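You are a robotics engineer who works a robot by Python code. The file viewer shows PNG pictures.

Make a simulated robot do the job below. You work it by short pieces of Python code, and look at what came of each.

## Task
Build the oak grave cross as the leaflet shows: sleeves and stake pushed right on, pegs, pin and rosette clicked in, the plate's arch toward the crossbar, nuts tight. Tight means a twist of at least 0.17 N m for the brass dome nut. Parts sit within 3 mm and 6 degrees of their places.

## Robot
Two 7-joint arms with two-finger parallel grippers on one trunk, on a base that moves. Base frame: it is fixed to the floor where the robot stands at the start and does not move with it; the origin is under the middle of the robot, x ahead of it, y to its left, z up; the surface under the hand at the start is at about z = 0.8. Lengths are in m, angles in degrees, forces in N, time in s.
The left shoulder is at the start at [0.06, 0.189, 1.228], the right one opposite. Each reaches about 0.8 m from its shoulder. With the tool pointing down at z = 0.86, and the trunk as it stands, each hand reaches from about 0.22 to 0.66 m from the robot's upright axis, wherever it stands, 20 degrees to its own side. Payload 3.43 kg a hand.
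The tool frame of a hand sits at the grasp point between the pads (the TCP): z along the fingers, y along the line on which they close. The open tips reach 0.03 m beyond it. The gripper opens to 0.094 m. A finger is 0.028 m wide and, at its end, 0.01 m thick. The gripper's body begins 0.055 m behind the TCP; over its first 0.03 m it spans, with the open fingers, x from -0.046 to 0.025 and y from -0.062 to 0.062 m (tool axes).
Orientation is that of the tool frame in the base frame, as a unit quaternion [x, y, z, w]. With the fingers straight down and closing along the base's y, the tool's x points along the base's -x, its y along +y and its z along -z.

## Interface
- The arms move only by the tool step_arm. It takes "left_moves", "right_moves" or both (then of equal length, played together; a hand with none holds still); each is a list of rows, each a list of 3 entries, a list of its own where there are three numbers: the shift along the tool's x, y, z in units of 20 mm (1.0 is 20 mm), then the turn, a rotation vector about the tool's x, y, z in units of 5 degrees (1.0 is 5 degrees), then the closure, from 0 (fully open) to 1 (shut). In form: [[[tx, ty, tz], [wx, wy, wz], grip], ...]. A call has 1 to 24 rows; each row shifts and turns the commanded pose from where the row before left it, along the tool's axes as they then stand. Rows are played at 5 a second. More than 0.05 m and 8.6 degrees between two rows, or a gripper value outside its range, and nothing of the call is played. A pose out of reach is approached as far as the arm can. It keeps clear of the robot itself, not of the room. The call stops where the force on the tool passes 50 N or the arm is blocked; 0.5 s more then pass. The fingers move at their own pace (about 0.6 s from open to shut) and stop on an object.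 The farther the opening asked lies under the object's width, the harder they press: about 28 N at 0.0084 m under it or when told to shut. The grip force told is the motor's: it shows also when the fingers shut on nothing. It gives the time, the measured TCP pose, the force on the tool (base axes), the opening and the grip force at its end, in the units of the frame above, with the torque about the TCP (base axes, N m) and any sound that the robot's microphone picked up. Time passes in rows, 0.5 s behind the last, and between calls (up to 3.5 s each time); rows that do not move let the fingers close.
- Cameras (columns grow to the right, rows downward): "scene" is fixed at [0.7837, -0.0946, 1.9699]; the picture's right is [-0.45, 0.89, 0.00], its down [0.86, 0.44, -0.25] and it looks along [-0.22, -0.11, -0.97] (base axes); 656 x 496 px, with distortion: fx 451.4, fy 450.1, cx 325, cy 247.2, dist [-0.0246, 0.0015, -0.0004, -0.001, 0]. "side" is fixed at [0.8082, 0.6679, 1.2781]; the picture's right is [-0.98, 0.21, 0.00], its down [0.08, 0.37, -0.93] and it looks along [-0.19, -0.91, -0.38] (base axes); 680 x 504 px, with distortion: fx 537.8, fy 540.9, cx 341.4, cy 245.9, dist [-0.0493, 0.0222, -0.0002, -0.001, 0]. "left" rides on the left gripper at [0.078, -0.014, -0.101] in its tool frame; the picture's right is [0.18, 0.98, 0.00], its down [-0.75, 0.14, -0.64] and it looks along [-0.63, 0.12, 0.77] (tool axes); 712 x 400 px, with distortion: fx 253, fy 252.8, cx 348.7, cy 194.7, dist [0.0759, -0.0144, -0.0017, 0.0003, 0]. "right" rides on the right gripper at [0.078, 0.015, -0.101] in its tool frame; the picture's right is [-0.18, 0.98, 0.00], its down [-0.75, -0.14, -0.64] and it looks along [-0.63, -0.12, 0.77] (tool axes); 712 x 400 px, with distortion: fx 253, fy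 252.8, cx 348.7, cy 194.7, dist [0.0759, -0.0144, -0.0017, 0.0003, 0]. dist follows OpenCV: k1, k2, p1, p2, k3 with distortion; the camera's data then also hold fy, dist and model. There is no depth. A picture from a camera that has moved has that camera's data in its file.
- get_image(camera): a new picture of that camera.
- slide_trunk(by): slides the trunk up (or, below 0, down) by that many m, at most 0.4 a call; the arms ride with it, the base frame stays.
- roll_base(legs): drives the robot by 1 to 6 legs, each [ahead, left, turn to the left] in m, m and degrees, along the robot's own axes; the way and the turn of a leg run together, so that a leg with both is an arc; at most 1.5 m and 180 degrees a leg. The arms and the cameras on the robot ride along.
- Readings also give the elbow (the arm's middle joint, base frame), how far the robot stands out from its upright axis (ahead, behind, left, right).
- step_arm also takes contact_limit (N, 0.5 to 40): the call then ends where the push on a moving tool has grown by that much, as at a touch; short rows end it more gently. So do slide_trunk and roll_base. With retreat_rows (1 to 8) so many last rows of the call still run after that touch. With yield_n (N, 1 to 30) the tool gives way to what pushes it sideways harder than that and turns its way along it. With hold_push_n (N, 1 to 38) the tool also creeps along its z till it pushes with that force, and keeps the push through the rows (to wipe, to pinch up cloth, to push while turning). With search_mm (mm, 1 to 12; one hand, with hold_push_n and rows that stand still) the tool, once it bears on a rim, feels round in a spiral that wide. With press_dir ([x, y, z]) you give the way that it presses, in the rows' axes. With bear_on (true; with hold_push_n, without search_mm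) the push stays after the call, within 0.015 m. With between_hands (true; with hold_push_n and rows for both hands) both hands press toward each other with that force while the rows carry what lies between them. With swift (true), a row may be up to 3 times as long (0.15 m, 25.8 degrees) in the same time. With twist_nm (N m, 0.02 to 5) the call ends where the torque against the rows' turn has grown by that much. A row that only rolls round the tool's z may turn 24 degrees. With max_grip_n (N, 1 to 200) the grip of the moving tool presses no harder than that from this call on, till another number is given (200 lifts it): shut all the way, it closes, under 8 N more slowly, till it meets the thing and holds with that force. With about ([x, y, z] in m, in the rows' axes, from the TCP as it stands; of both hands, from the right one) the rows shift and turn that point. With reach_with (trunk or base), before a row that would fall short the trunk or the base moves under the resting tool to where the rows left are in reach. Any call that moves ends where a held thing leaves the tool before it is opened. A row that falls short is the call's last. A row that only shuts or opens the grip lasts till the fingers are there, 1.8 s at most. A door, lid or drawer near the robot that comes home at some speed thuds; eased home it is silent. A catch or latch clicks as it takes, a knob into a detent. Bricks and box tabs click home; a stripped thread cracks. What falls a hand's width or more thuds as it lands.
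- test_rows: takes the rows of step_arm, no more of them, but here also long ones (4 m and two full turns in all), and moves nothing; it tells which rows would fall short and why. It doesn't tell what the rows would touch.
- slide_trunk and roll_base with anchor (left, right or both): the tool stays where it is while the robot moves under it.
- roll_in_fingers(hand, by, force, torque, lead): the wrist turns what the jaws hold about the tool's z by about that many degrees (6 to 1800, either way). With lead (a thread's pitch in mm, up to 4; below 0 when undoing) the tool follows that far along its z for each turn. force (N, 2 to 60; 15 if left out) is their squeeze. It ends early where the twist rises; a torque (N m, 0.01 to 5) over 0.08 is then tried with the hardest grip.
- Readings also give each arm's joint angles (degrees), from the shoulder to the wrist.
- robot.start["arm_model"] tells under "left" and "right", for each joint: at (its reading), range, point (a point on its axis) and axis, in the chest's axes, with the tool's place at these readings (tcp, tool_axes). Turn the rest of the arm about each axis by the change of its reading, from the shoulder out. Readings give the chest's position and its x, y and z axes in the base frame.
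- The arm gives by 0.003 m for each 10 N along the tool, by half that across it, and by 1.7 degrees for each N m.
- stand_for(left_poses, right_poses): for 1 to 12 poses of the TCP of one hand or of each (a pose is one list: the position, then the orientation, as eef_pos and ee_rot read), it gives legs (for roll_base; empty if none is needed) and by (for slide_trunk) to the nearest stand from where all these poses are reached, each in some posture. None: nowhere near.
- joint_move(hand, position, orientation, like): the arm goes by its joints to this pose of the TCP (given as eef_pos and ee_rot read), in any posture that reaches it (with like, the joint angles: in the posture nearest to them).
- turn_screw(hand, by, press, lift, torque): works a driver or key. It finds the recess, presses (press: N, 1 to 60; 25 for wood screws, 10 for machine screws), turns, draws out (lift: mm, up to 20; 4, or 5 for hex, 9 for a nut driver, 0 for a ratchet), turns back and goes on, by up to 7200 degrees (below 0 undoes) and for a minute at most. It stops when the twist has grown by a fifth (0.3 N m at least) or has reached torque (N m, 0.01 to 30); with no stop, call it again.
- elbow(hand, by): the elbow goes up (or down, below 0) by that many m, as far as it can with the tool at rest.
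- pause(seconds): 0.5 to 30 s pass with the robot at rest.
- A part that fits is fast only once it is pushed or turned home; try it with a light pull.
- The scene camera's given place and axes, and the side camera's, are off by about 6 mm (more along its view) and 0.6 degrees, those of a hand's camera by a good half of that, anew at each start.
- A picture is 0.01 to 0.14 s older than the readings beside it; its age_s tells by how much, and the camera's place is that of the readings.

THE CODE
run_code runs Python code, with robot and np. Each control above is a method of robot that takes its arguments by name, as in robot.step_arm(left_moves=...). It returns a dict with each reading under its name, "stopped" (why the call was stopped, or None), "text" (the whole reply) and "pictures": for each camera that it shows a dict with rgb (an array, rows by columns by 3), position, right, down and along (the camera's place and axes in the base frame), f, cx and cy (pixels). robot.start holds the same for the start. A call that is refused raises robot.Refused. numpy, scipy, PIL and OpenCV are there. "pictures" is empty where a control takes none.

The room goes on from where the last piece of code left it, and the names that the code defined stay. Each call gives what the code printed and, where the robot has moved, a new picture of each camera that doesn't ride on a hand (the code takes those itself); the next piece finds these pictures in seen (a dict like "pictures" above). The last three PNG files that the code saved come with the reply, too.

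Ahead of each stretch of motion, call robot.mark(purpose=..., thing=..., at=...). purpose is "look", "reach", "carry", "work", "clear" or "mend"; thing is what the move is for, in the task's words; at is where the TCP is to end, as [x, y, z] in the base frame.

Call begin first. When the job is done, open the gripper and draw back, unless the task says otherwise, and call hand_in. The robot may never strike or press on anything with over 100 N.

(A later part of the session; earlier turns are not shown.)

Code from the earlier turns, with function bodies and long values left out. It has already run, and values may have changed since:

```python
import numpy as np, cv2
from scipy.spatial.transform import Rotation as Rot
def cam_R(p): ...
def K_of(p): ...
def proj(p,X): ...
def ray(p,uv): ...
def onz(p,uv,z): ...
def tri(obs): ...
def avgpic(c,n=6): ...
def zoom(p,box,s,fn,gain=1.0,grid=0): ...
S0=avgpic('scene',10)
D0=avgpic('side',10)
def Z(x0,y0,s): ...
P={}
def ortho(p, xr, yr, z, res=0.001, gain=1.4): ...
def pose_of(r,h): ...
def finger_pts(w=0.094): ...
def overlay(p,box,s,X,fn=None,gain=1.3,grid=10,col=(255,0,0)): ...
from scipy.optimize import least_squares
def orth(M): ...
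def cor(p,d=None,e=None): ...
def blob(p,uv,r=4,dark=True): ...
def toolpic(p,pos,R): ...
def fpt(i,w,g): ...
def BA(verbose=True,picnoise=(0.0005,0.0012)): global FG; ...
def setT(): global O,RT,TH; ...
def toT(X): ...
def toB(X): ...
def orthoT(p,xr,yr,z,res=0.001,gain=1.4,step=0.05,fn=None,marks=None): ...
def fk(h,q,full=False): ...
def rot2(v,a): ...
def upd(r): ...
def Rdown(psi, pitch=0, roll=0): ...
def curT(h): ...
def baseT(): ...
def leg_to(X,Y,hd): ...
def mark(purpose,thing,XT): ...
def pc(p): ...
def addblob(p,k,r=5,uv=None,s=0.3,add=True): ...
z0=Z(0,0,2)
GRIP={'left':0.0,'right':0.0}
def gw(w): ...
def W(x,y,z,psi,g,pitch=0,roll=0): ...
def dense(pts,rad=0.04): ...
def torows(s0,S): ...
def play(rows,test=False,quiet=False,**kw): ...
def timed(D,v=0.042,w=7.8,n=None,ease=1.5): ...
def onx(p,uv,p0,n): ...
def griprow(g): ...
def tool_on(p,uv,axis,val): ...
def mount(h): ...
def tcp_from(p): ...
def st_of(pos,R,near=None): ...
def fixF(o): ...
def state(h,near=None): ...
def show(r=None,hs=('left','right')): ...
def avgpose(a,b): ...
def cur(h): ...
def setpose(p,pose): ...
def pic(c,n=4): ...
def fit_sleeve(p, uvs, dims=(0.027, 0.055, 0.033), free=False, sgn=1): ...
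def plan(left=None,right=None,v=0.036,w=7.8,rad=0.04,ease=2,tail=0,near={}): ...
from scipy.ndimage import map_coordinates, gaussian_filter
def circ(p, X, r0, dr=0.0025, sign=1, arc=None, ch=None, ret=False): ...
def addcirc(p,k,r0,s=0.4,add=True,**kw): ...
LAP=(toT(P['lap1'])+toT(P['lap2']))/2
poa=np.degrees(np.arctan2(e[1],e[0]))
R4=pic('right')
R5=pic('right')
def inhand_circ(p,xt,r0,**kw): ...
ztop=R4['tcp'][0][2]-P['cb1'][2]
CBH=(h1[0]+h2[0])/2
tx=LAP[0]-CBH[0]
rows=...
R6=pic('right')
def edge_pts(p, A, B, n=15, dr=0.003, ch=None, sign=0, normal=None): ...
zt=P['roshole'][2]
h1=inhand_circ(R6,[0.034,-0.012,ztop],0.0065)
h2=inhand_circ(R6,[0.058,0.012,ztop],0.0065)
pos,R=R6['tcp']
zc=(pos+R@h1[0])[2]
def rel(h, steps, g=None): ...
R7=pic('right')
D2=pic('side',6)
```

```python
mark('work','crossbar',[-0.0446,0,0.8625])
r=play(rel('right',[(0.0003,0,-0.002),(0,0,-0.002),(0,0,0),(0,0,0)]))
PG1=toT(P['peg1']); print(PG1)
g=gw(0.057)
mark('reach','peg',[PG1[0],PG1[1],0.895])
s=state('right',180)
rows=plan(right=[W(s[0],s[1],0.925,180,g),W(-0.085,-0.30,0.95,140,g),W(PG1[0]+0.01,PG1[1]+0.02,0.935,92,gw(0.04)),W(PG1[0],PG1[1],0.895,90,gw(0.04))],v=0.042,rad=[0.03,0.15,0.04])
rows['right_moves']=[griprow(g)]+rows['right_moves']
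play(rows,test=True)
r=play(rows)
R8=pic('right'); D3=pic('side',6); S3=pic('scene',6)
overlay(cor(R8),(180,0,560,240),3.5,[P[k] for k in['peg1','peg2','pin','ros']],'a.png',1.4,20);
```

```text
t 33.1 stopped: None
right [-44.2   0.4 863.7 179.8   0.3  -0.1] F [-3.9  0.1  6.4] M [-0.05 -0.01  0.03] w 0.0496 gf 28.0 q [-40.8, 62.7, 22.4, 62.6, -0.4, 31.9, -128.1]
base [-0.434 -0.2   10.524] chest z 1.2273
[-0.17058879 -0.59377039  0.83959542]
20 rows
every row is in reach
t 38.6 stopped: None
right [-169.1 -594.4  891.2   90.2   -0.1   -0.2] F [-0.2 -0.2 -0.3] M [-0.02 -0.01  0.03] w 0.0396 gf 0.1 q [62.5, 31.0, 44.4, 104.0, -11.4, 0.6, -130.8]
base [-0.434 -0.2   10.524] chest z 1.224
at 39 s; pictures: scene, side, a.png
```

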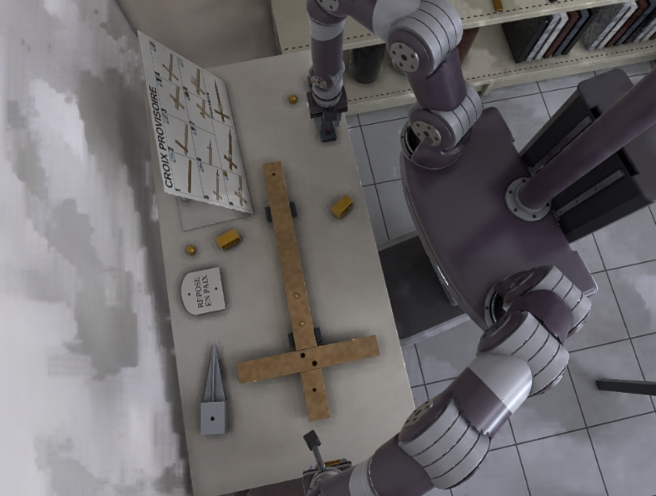

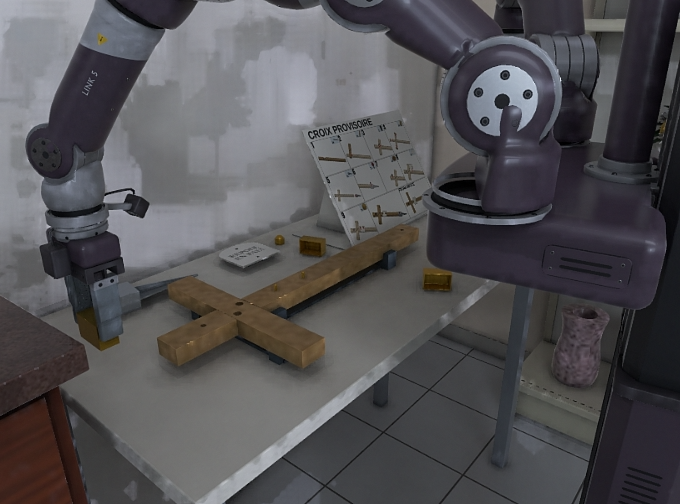

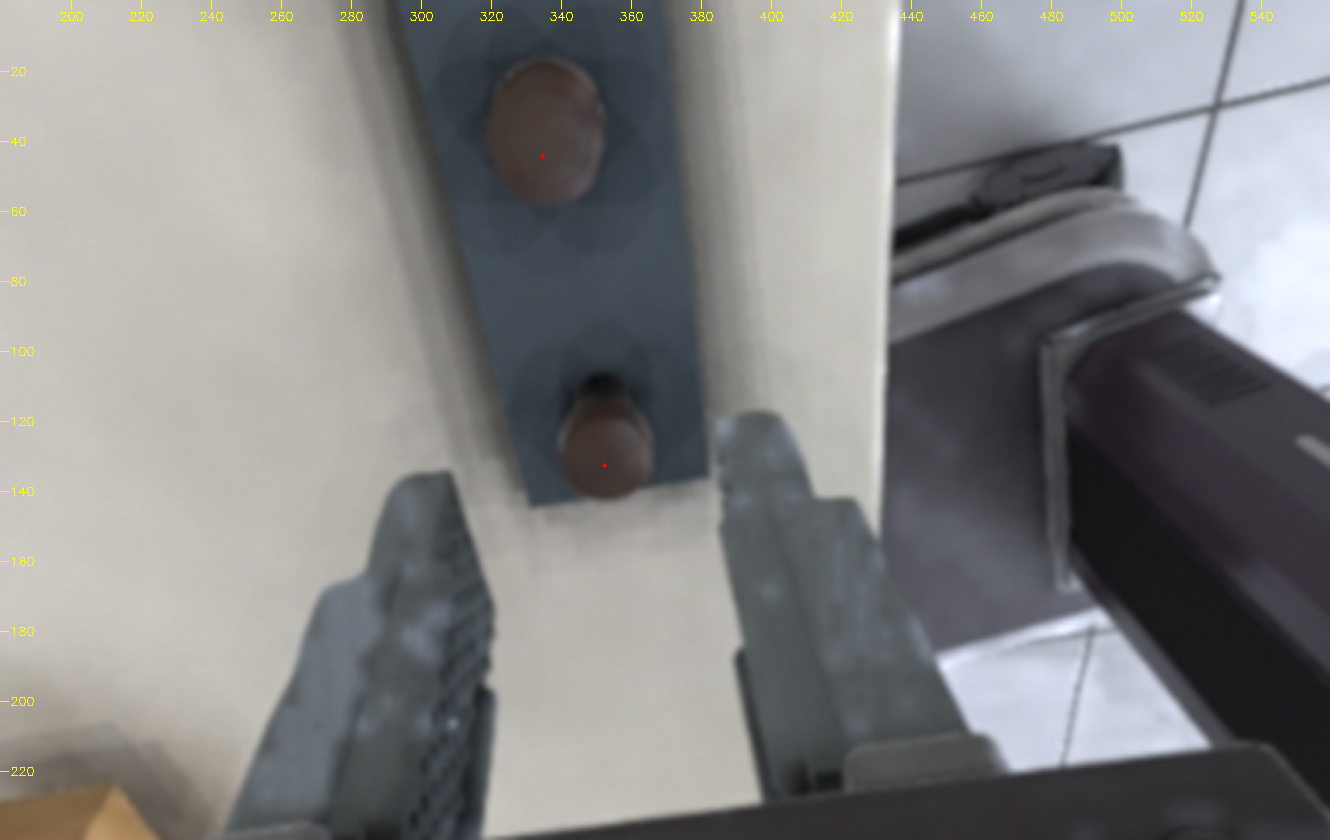

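```python
c1=addcirc(R8,'peg1',0.0085,add=False,sign=-1,ch=[1,0,-1],arc=(-10,190),dr=0.003)
c2=addcirc(R8,'peg2',0.0085,add=False,sign=-1,ch=[1,0,-1],arc=(-10,190),dr=0.003)
print((toT([c1,c2])*1e3).round(1))
Dc=cor(D0)
ring=lambda c,r,zz:[np.array([c[0]+r*np.cos(t),c[1]+r*np.sin(t),zz]) for t in np.linspace(0,2*np.pi,12,endpoint=False)]
X=ring(c1,0.0085,0.8396)+ring(c1,0.0085,0.8296)+ring(c2,0.0085,0.8396)+ring(c2,0.0085,0.8296)+ring(c1,0.006,0.814)
overlay(Dc,(470,212,535,262),18,X,'a.png',2.0,10)
orthoT(pc(R8),(-0.20,-0.14),(-0.67,-0.56),0.8396,0.0001,1.6,0.01,'b.png',marks=toT([c1,c2]));
```

```text
peg1 shift [-0.61 -1.89  0.  ] r 8.72 e 0.24 [352.5 129.5]
peg2 shift [-1.16 -2.15  0.  ] r 8.48 e 0.08 [335.8  38.6]
[[-171.2 -595.7  839.6]
 [-171.4 -644.7  840.3]]
at 39 s; pictures: a.png, b.png
```

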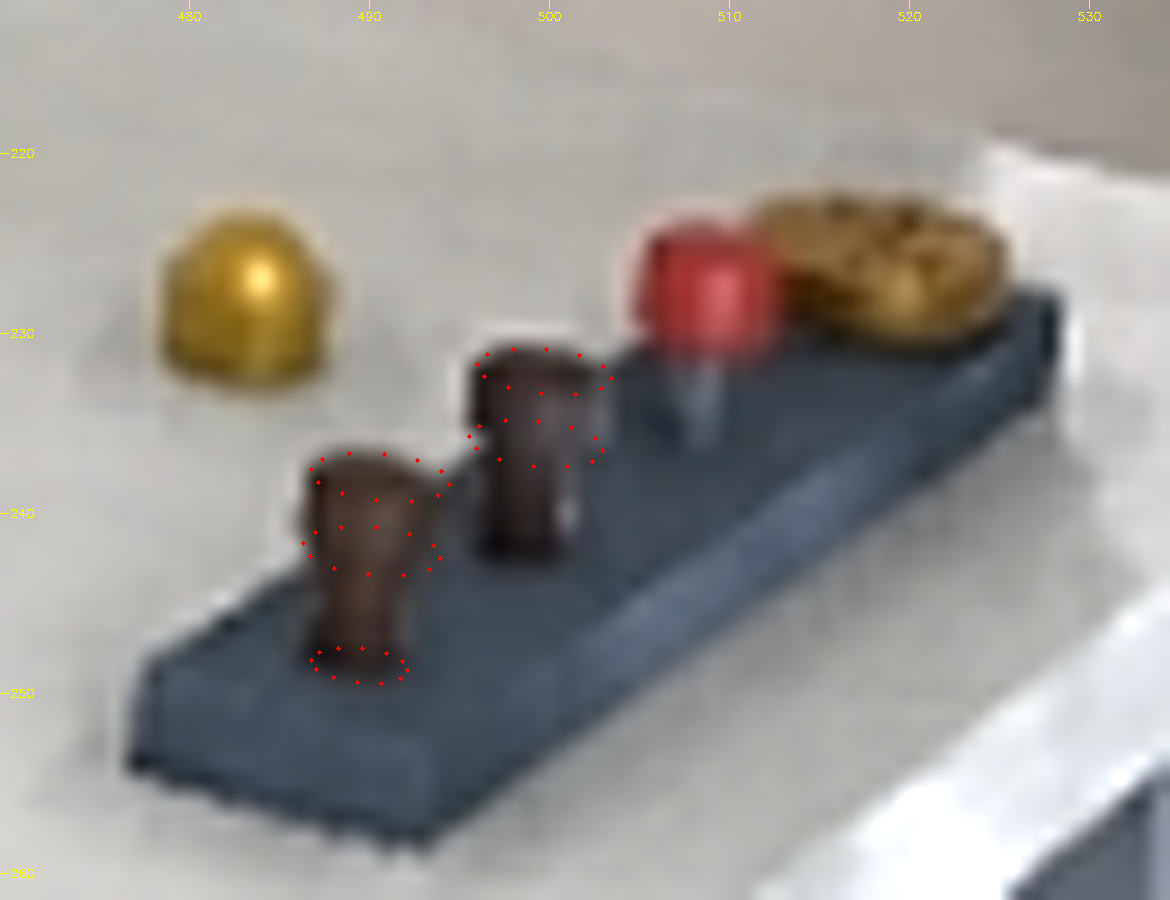

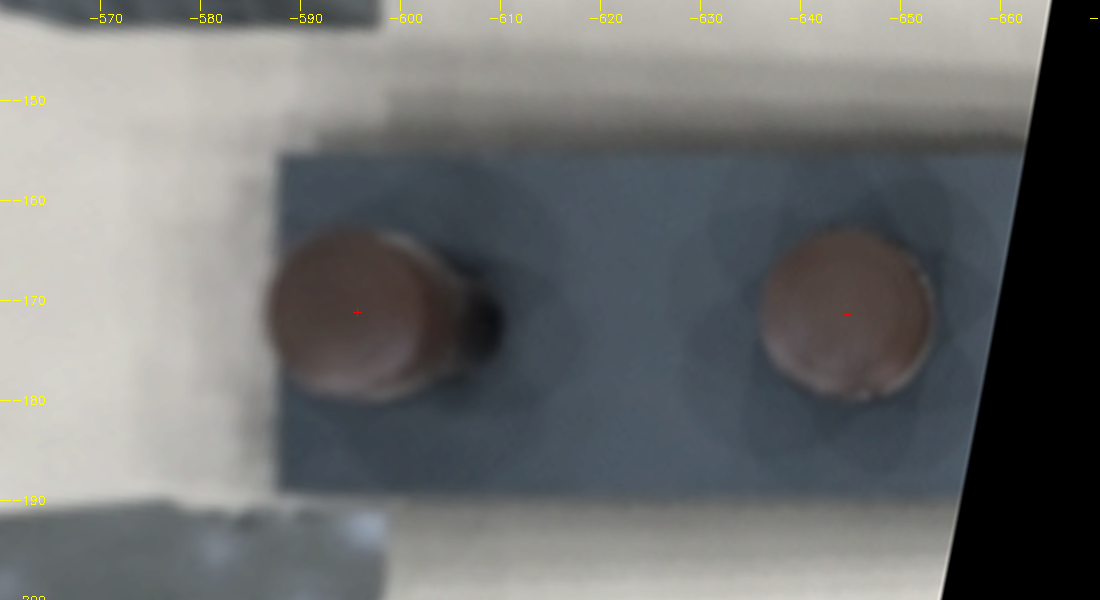

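```python
ZT=0.8525
Sc3=cor(S3)
def sblob(p,XT,r=4):
    q=cor(p); uv=blob(p,proj(q,toB(XT))[0],r); return toT(onz(q,[uv],XT[2])[0])
H2=sblob(S3,[-0.012,0.012,ZT]); H1=sblob(S3,[0.012,-0.012,ZT]); print(H1*1e3,H2*1e3,sblob(S3,toT(P['roshole']))*1e3,sblob(S3,toT(P['pinhole']))*1e3,sblob(S0,toT(P['roshole']))*1e3,sblob(S0,toT(P['pinhole']))*1e3)
mark('reach','peg',[-0.1712,-0.5953,0.8605])
g=GRIP['right']
rows=plan(right=[W(-0.1712,-0.5953,0.875,90,g),W(-0.1712,-0.5953,0.8605,90,g)],v=0.016,ease=1)
rows['right_moves']+=[griprow(g),griprow(1)]
r=play(rows)
R9=pic('right')
zoom(R9,(280,70,430,200),7,'a.png',1.6,20);
```

```text
[ 12.55686606 -11.98652582 852.5       ] [-11.18733806  11.90739984 852.5       ] [  1.27261863  71.17100621 852.46282437] [  -1.66079465 -484.66440425  852.51803267] [ -0.41859336  71.33362461 852.46282437] [  -1.05394071 -484.56239635  852.51803267]
t 40.8 stopped: None
right [-171.  -594.6  861.6   89.8    0.1   -0.3] F [ 0.5 -0.   1.3] M [ 0.03  0.05 -0.04] w 0.0155 gf 28.0 q [62.6, 30.3, 56.2, 92.4, -13.6, 1.1, -128.3]
base [-0.434 -0.2   10.524] chest z 1.224
at 41 s; pictures: scene, side, a.png
```

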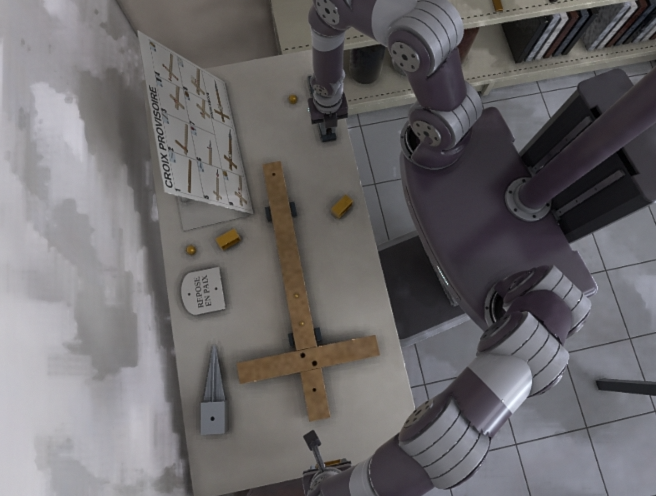

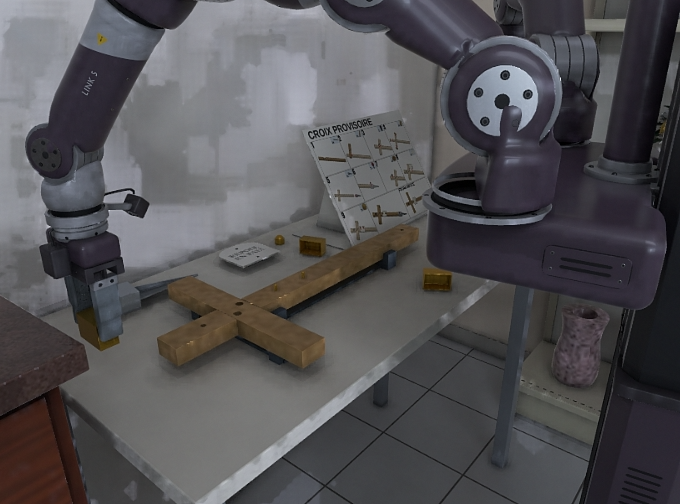

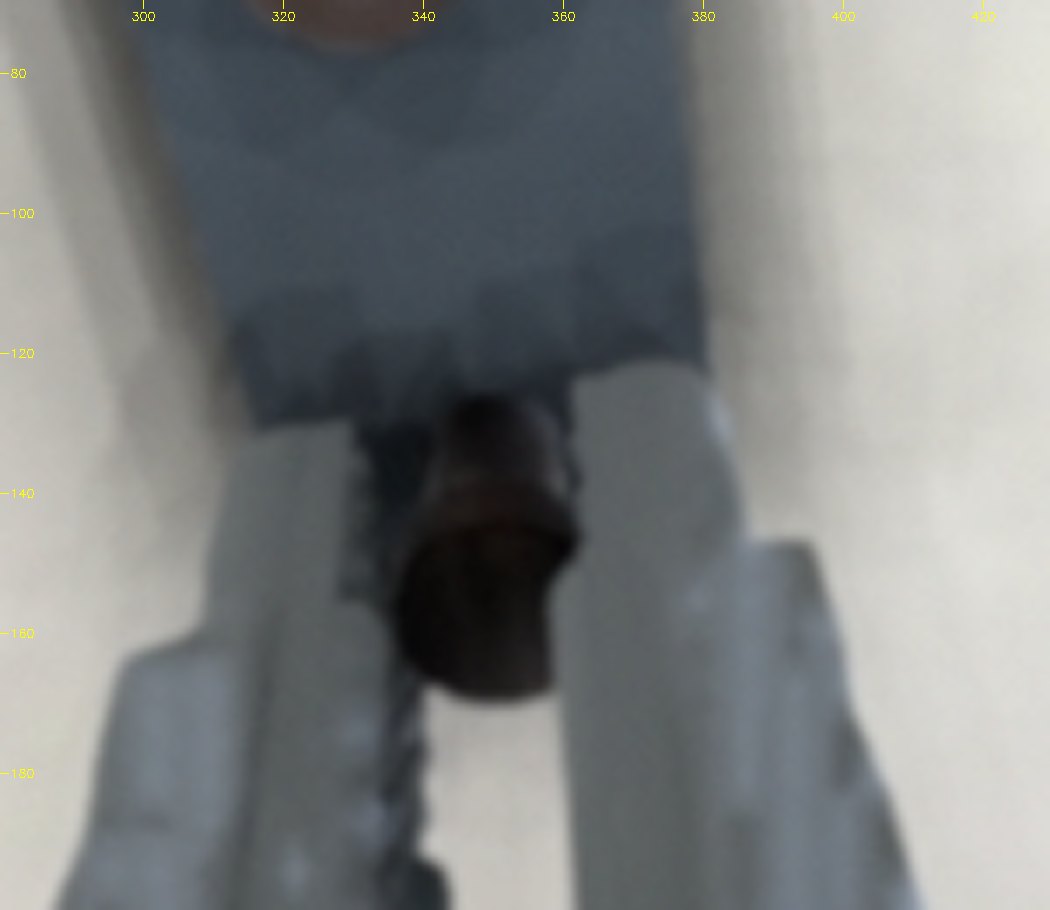

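```python
s=state('right',90)
mark('carry','peg',[H2[0],H2[1],0.917])
rows=plan(right=[W(s[0],s[1],0.93,90,1),W(-0.075,-0.30,0.96,112,1),W(H2[0]-0.003,H2[1]-0.01,0.95,134,1),W(H2[0],H2[1],0.918,134,1)],v=0.04,rad=[0.03,0.15,0.03])
pre=rel('right',[(0,0,0.004),(0,0,0.008),(0,0,0.012)])['right_moves']
def plan_from(h,s0,wp,v=0.036,w=7.8,rad=0.04,ease=2):
    pts=[s0]+list(wp); gs=[p[6] for p in pts]
    D=dense([np.r_[p[:6],i] for i,p in enumerate(pts)],rad); S=timed(D,v,w,None,ease)
    S[:,6]=[gs[int(np.clip(np.ceil(i-1e-6),1,len(gs)-1))] for i in S[:,6]]
    return torows(s0,S)
s1=s.copy(); s1[2]+=0.024
rows={'right_moves':pre+plan_from('right',s1,[W(s[0],s[1],0.935,90,1),W(-0.075,-0.30,0.955,112,1),W(H2[0]-0.003,H2[1]-0.01,0.95,134,1),W(H2[0],H2[1],0.918,134,1)],v=0.044,rad=[0.03,0.15,0.03],ease=1.5)}
play(rows,test=True)
r=play(rows)
R10=pic('right'); D4=pic('side',6)
zoom(R10,(240,20,460,200),5,'a.png',1.4,20); zoom(D4,(200,265,280,335),12,'b.png',1.8,10);
```

```text
21 rows
every row is in reach
t 45.4 stopped: None
right [-13.8  11.5 920.2 133.9   0.    0.1] F [-0.3 -0.5  0.2] M [-0.    0.03  0.  ] w 0.0155 gf 28.4 q [-38.9, 61.6, 12.3, 65.8, -0.2, 40.1, -84.4]
base [-0.434 -0.2   10.524] chest z 1.223
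at 45 s; pictures: scene, side, a.png, b.png
```

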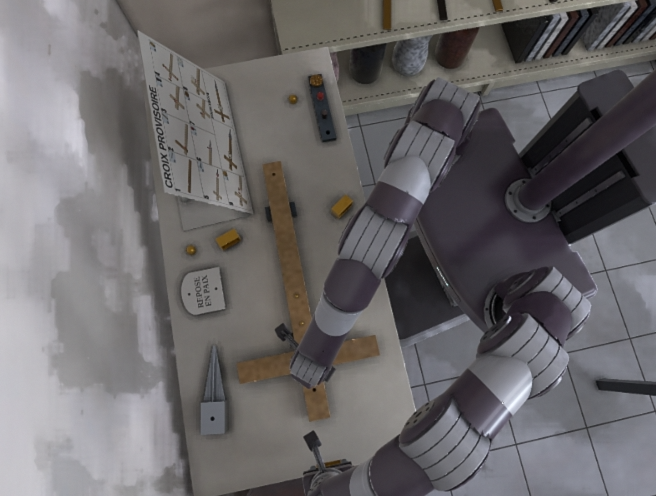

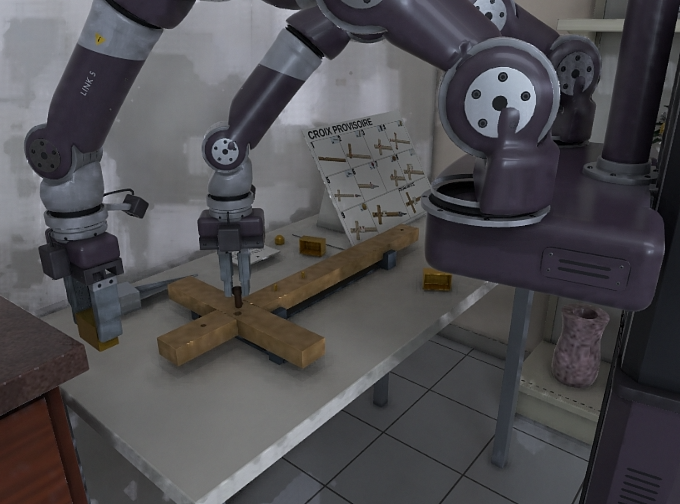

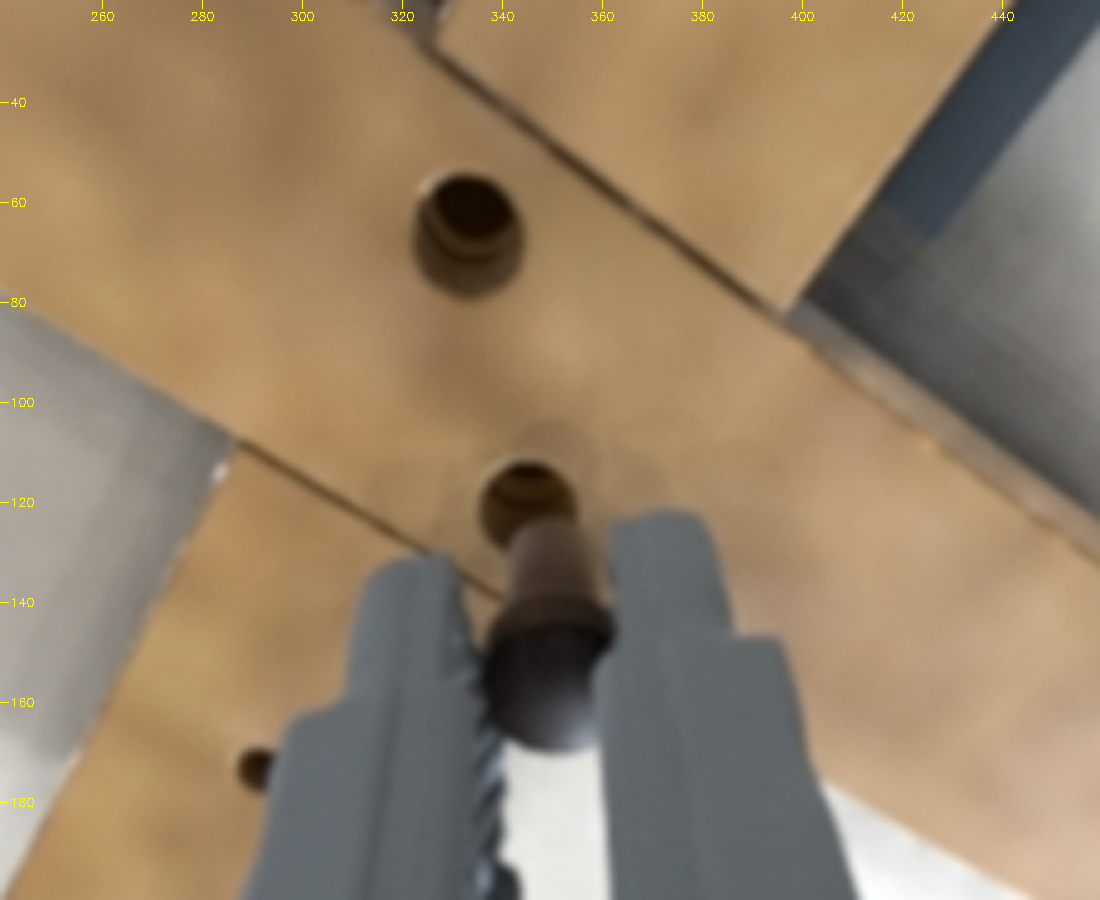

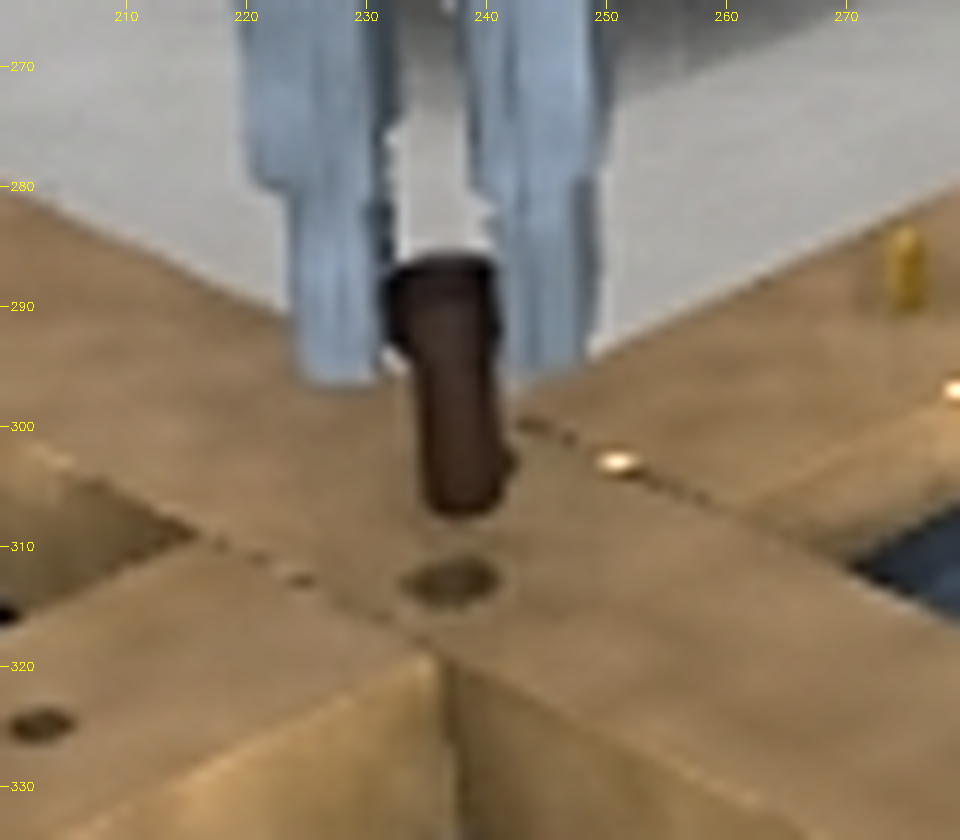

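```python
def circ_tool(p,xt,r0,arc_tool,**kw):
    # arc_tool: angles about the camera's viewing direction (0 = far side)
    psi=st_of(*p['tcp'])[3]
    return inhand_circ(p,xt,r0,arc=(psi+arc_tool[0],psi+arc_tool[1]),**kw)
pos,R=R10['tcp']
h1,r1,e,_=circ(R10,toB(H1),0.0065); h2,r2,e2,_=circ(R10,toB(H2),0.0065,arc=(134+60,134+280))
print('H1',(toT(h1)*1e3).round(1),r1,'H2',(toT(h2)*1e3).round(1),r2,'dist',np.linalg.norm(h1-h2),'tool',((h2-pos)@R*1e3).round(1))
print('top',circ_tool(R10,[0,0,0.0215],0.0085,(-25,70)))
print('top R9',circ_tool(R9,[0,0,0.0215],0.0085,(-25,40)))
print('tip',circ_tool(R10,[0,0,0.056],0.0055,(100,260),dr=0.002,sign=-1))
def ringT(p,c,r,n=16):
    pos,R=p['tcp']; return [pos+R@(np.array(c)+r*np.array([np.cos(t),np.sin(t),0])) for t in np.linspace(0,2*np.pi,n,endpoint=False)]
X=ringT(R10,[0,0,0.0215],0.0085)+ringT(R10,[0,0,0.0315],0.0085)+ringT(R10,[0,0,0.057],0.0058)+ringT(R10,(h2-pos)@R,0.0065)
overlay(cor(R10),(315,100,385,180),12,X,'a.png',1.8,10); overlay(cor(D4),(220,275,260,322),20,X,'b.png',2.0,10);
```

```text
H1 [ 12.5 -10.7 852.5] 0.0065566797548738 H2 [-11.4  13.7 852.5] 0.006689056681501684 dist 0.034119307084605435 tool [ 0.1 -3.2 67.7]
top (array([0.00434131, 0.00104032, 0.02150228]), np.float64(0.013194738436453734), np.float64(0.0002347345340427921))
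top R9 (array([-0.00445007, -0.00017259,  0.02149074]), np.float64(0.004305363664513555), np.float64(0.00013072041799183686))
tip (array([-0.0011716 , -0.00060961,  0.05599982]), np.float64(0.005259484417470409), np.float64(4.877345354466819e-05))
at 45 s; pictures: a.png, b.png
```

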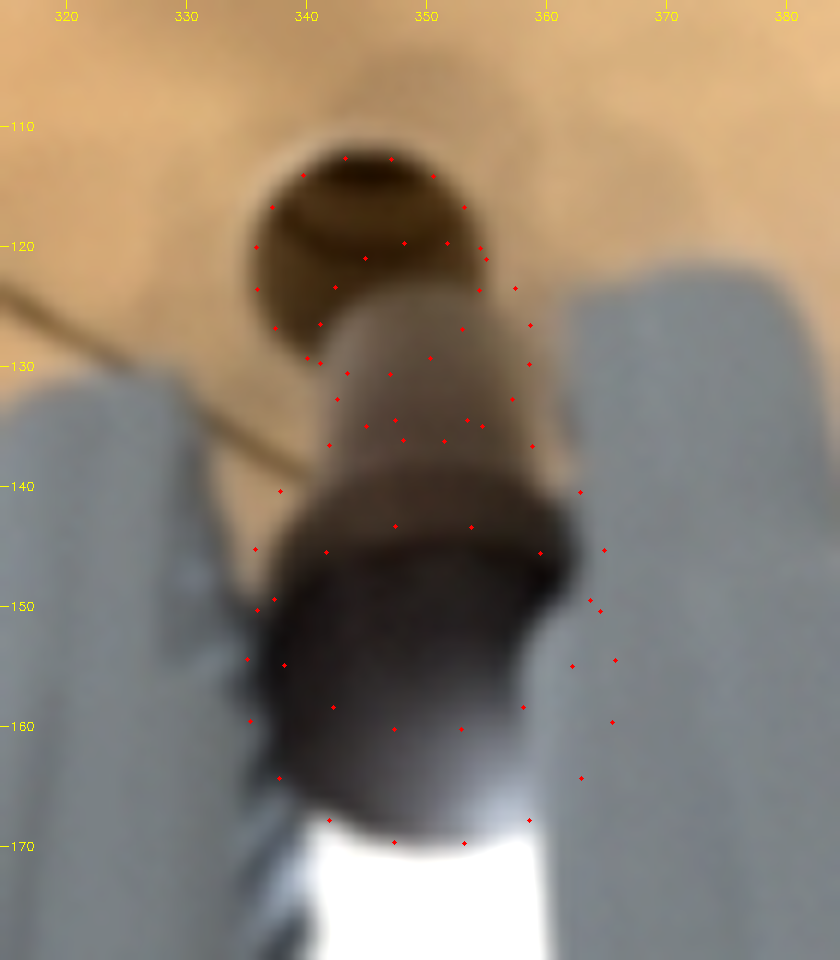

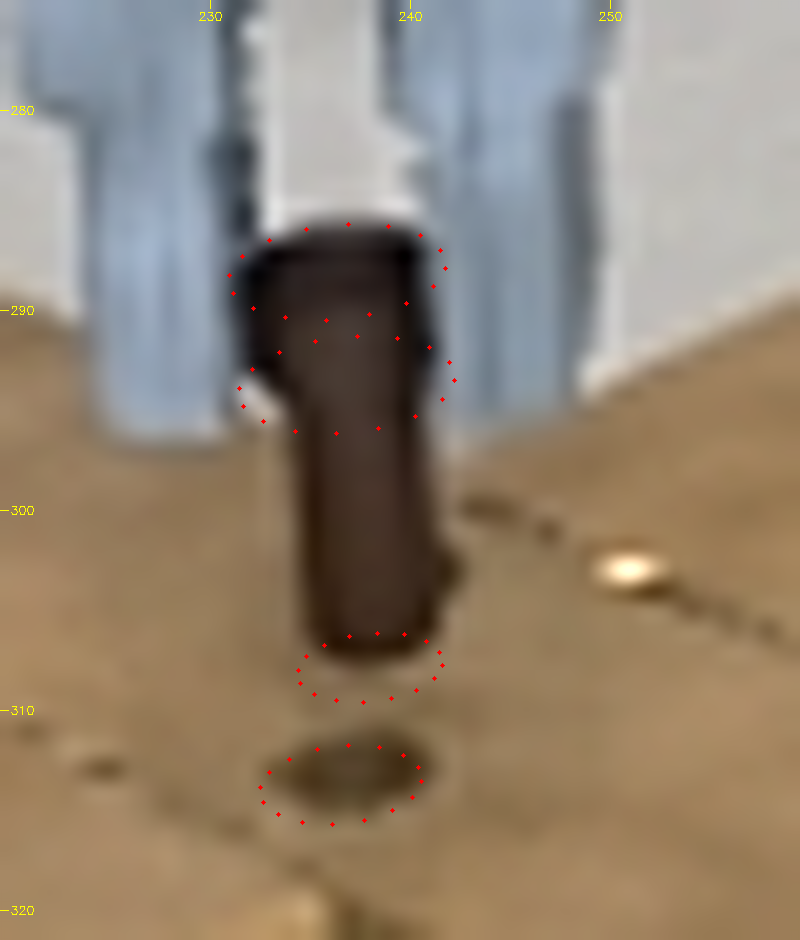

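```python
def trow(h,steps,g=None):
    return {h+'_moves':[[(np.array(s[:3],float)/0.02).tolist(),[0,0,(s[3]/5 if len(s)>3 else 0)],float(GRIP[h] if g is None else g)] for s in steps]}
mark('work','peg',[H2[0],H2[1],0.883])
r=play(trow('right',[(0.0005,-0.0028,0.003)]+[(0,0,0.004)]*7+[(0,0,0.002)]*6),contact_limit=20)
R11=pic('right'); D4=pic('side',6)
zoom(R11,(240,20,460,200),5,'a.png',1.4,20); zoom(D4,(200,265,280,335),12,'b.png',1.8,10);
```

```text
t 48.3 stopped: stopped in row 12 (right hand): the force on the tool changed by as much as was asked; the commanded pose now lies on the row's line, as far along as the tool got
   ["stopped in row 12 (right hand): the force on the tool changed by as much as was asked; the commanded pose now lies on the row's line, as far along as the tool got"]
right [ -7.9  14.8 891.5 133.9   0.2   0.4] F [ 1.2 -0.7  1.5] M [-0.01 -0.07  0.04] w 0.0155 gf 27.6 q [-38.9, 66.9, 11.9, 61.4, -0.4, 39.3, -84.2]
base [-0.434 -0.2   10.524] chest z 1.2228
at 48 s; pictures: scene, side, a.png, b.png
```

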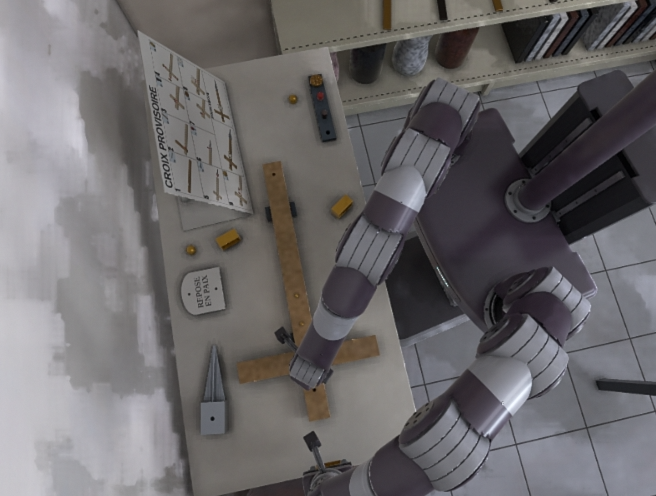

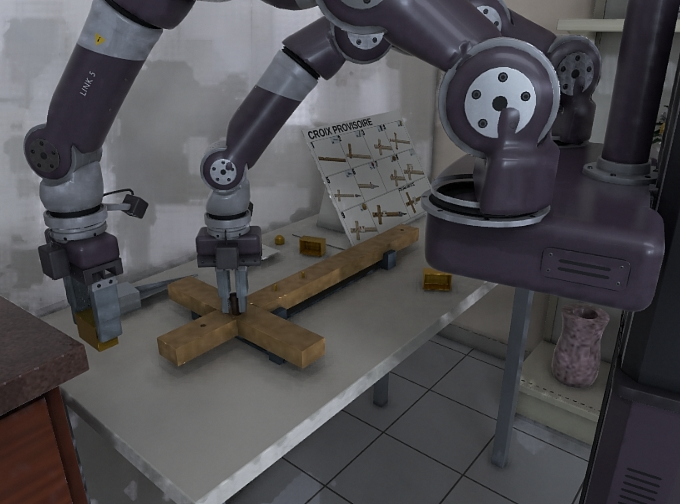

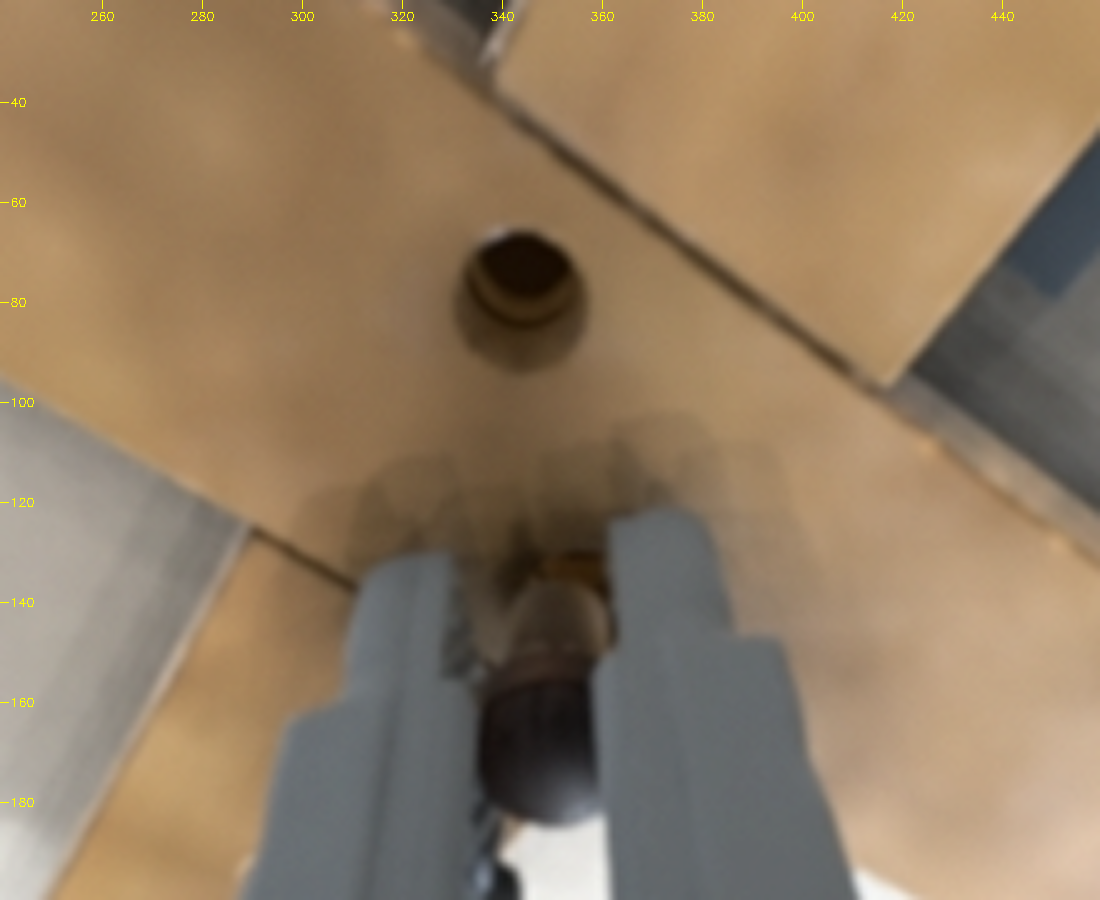

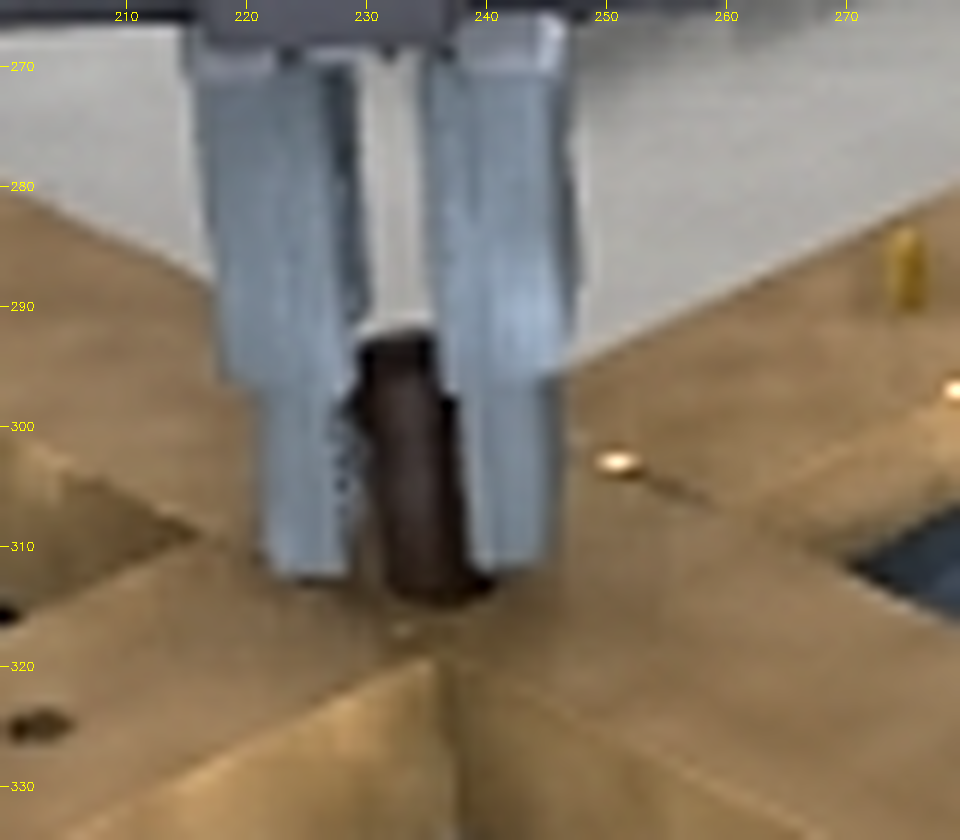

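```python
pos,R=R11['tcp']
h1b,r1,e,_=circ(R11,h1,0.0065); h2b=h1b+(h2-h1)
print('H1',(toT(h1b)*1e3).round(1),r1,'hole in tool',((h2b-pos)@R*1e3).round(1))
zt=((h2b-pos)@R)[2]
X=ringT(R11,[0,-0.0003,zt-0.032],0.008)+ringT(R11,[0,-0.0003,zt-0.023],0.008)+ringT(R11,[0,-0.0003,zt-0.001],0.0055)+ringT(R11,(h2b-pos)@R,0.0065)
overlay(cor(R11),(315,115,385,195),12,X,'a.png',1.8,10); overlay(cor(D4),(220,280,260,322),20,X,'b.png',2.0,10)
S4=pic('scene',6); print(sblob(S4,toT(P['pinhole']))*1e3)
```

```text
H1 [ 13.6 -11.7 852.5] 0.006626220071445587 hole in tool [-0.2  3.5 38.9]
[  -1.78885294 -484.61304455  852.51803267]
at 48 s; pictures: a.png, b.png
```

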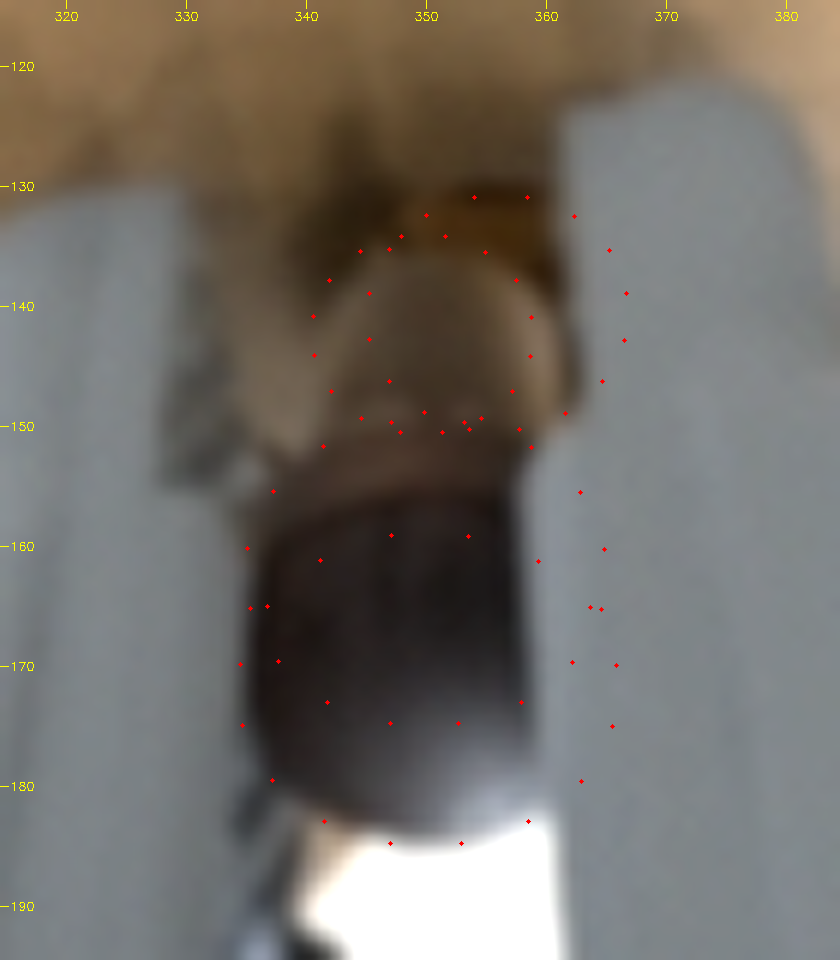

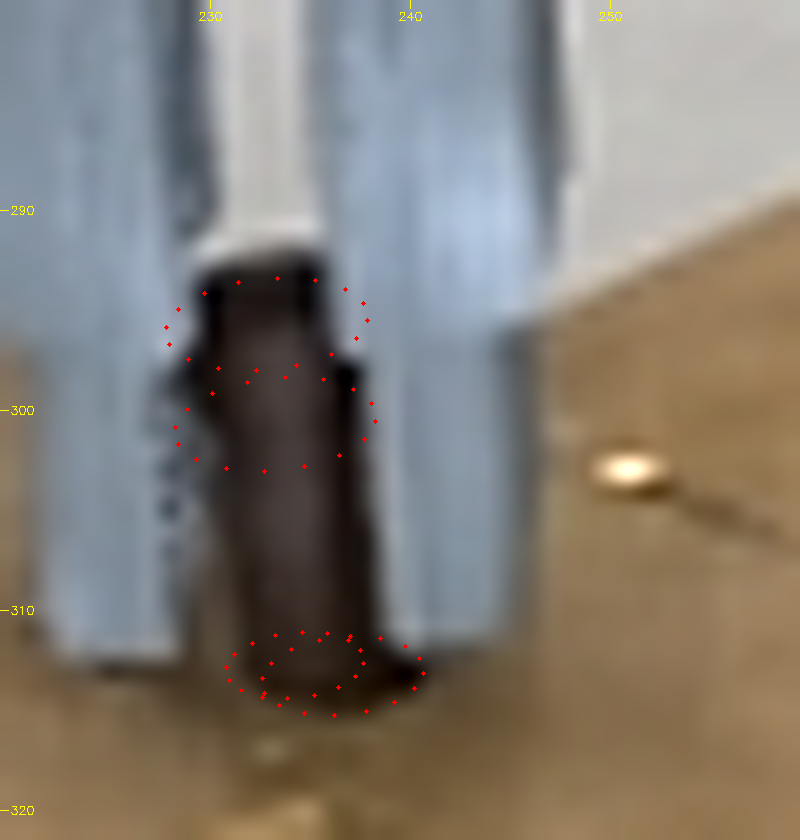

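```python
mark('mend','peg',[H2[0],H2[1],0.894])
r=play(trow('right',[(0,0,-0.003),(0.0003,0.0015,0),(0.0003,0.0014,0),(0,0,0)]))
R12=pic('right'); D4=pic('side',6)
pos,R=R12['tcp']
h1b,r1,e,_=circ(R12,h1,0.0065); h2b=h1b+(h2-h1)
print('H1',(toT(h1b)*1e3).round(1),r1,'hole in tool',((h2b-pos)@R*1e3).round(1))
print('tip',circ_tool(R12,[-0.001,0.0005,0.038],0.0055,(110,250),dr=0.002,sign=-1))
X=ringT(R12,(h2b-pos)@R,0.0065)
overlay(cor(R12),(315,115,385,195),12,X,'a.png',1.8,10); overlay(cor(D4),(220,280,260,322),20,X,'b.png',2.0,10);
```

```text
t 49.8 stopped: None
right [-11.4  11.5 893.1 133.9   0.1   0.2] F [ 0.7 -0.3  0.4] M [ 0.01 -0.06  0.  ] w 0.0155 gf 27.5 q [-38.8, 65.5, 12.6, 63.0, -0.2, 38.6, -84.5]
base [-0.434 -0.2   10.524] chest z 1.223
H1 [ 13.3 -11.8 852.5] 0.006529496453975555 hole in tool [-0.3 -1.3 40.6]
tip (array([-0.00128642,  0.00015719,  0.03800048]), np.float64(0.005877684863710298), np.float64(4.273969003244695e-05))
at 50 s; pictures: scene, side, a.png, b.png
```

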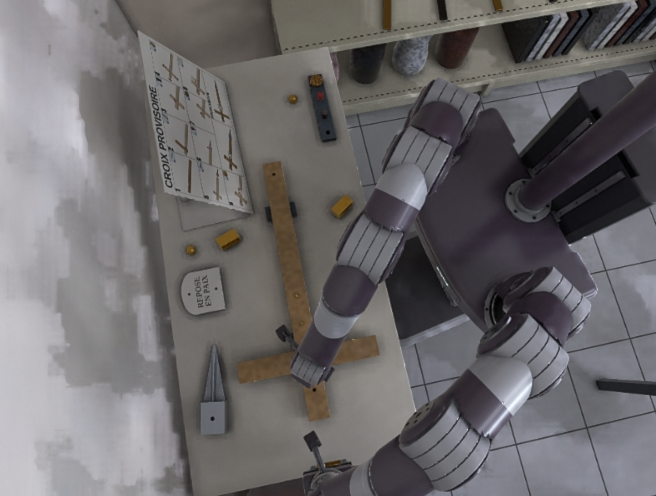

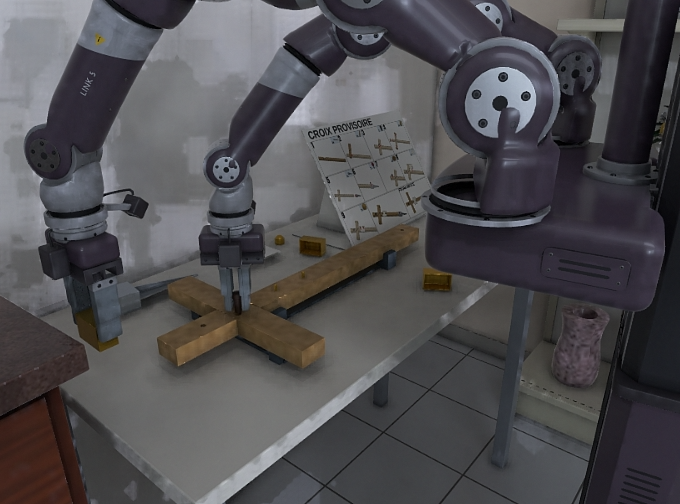

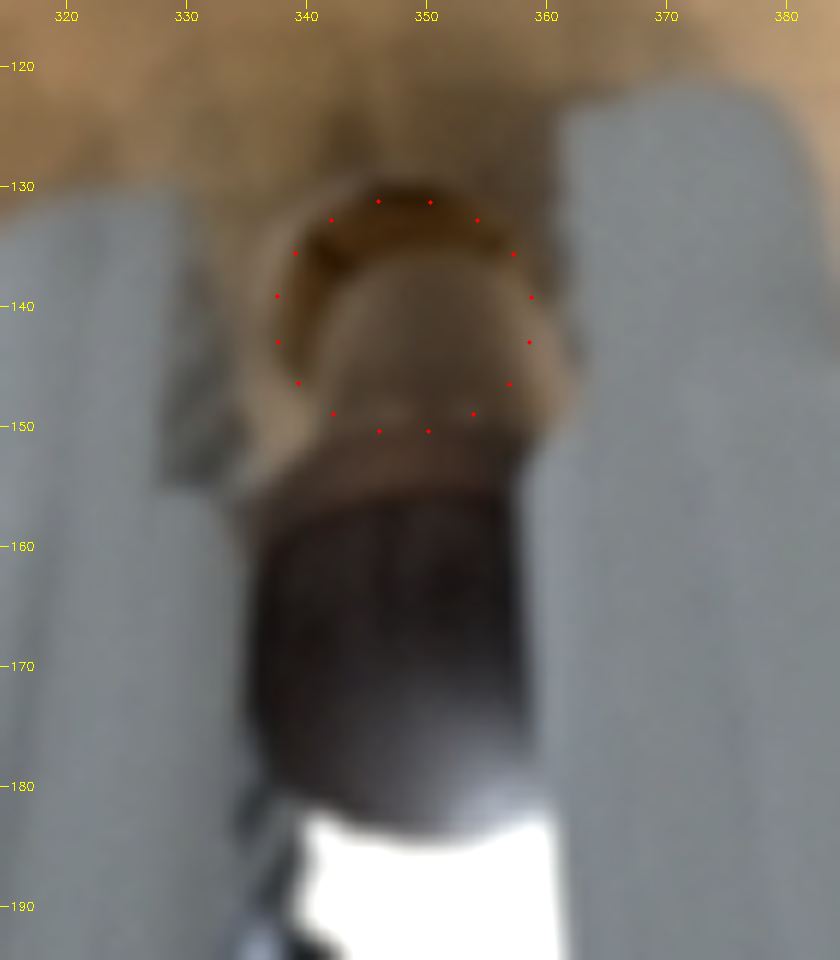

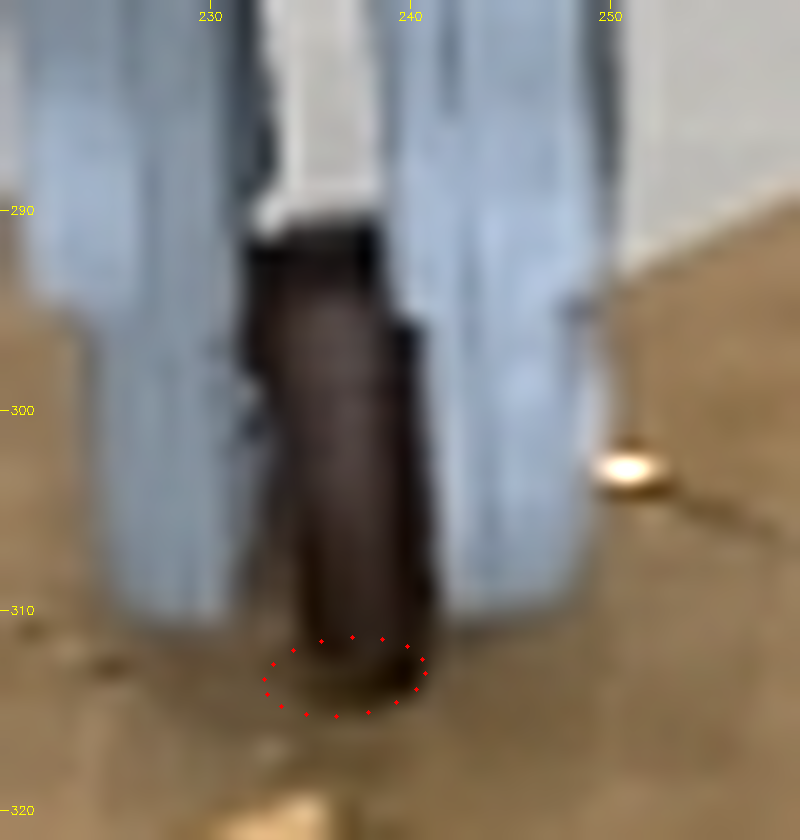

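```python
mark('work','peg',[H2[0],H2[1],0.884])
r=play(trow('right',[(0.0007,-0.0005,0.001)]+[(0,0,0.0015)]*6),contact_limit=5)
R13=pic('right'); D4=pic('side',6)
pos,R=R13['tcp']
h1b,r1,e,_=circ(R13,h1,0.0065); h2b=h1b+(h2-h1)
print('H1',(toT(h1b)*1e3).round(1),r1,'hole in tool',((h2b-pos)@R*1e3).round(1))
X=ringT(R13,(h2b-pos)@R,0.0065)
overlay(cor(R13),(315,115,385,195),12,X,'a.png',1.8,10); overlay(cor(D4),(220,280,260,322),20,X,'b.png',2.0,10);
```

```text
t 51.6 stopped: None
right [-10.2  10.1 884.  133.9   0.1   0.2] F [-0.1  1.2  1.2] M [ 0.07  0.04 -0.01] w 0.0155 gf 27.8 q [-38.6, 67.1, 12.6, 61.9, -0.1, 38.0, -84.8]
base [-0.434 -0.2   10.524] chest z 1.223
H1 [ 13.4 -12.6 852.5] 0.00661176429960335 hole in tool [-1.5 -0.8 31.5]
at 52 s; pictures: scene, side, a.png, b.png
```

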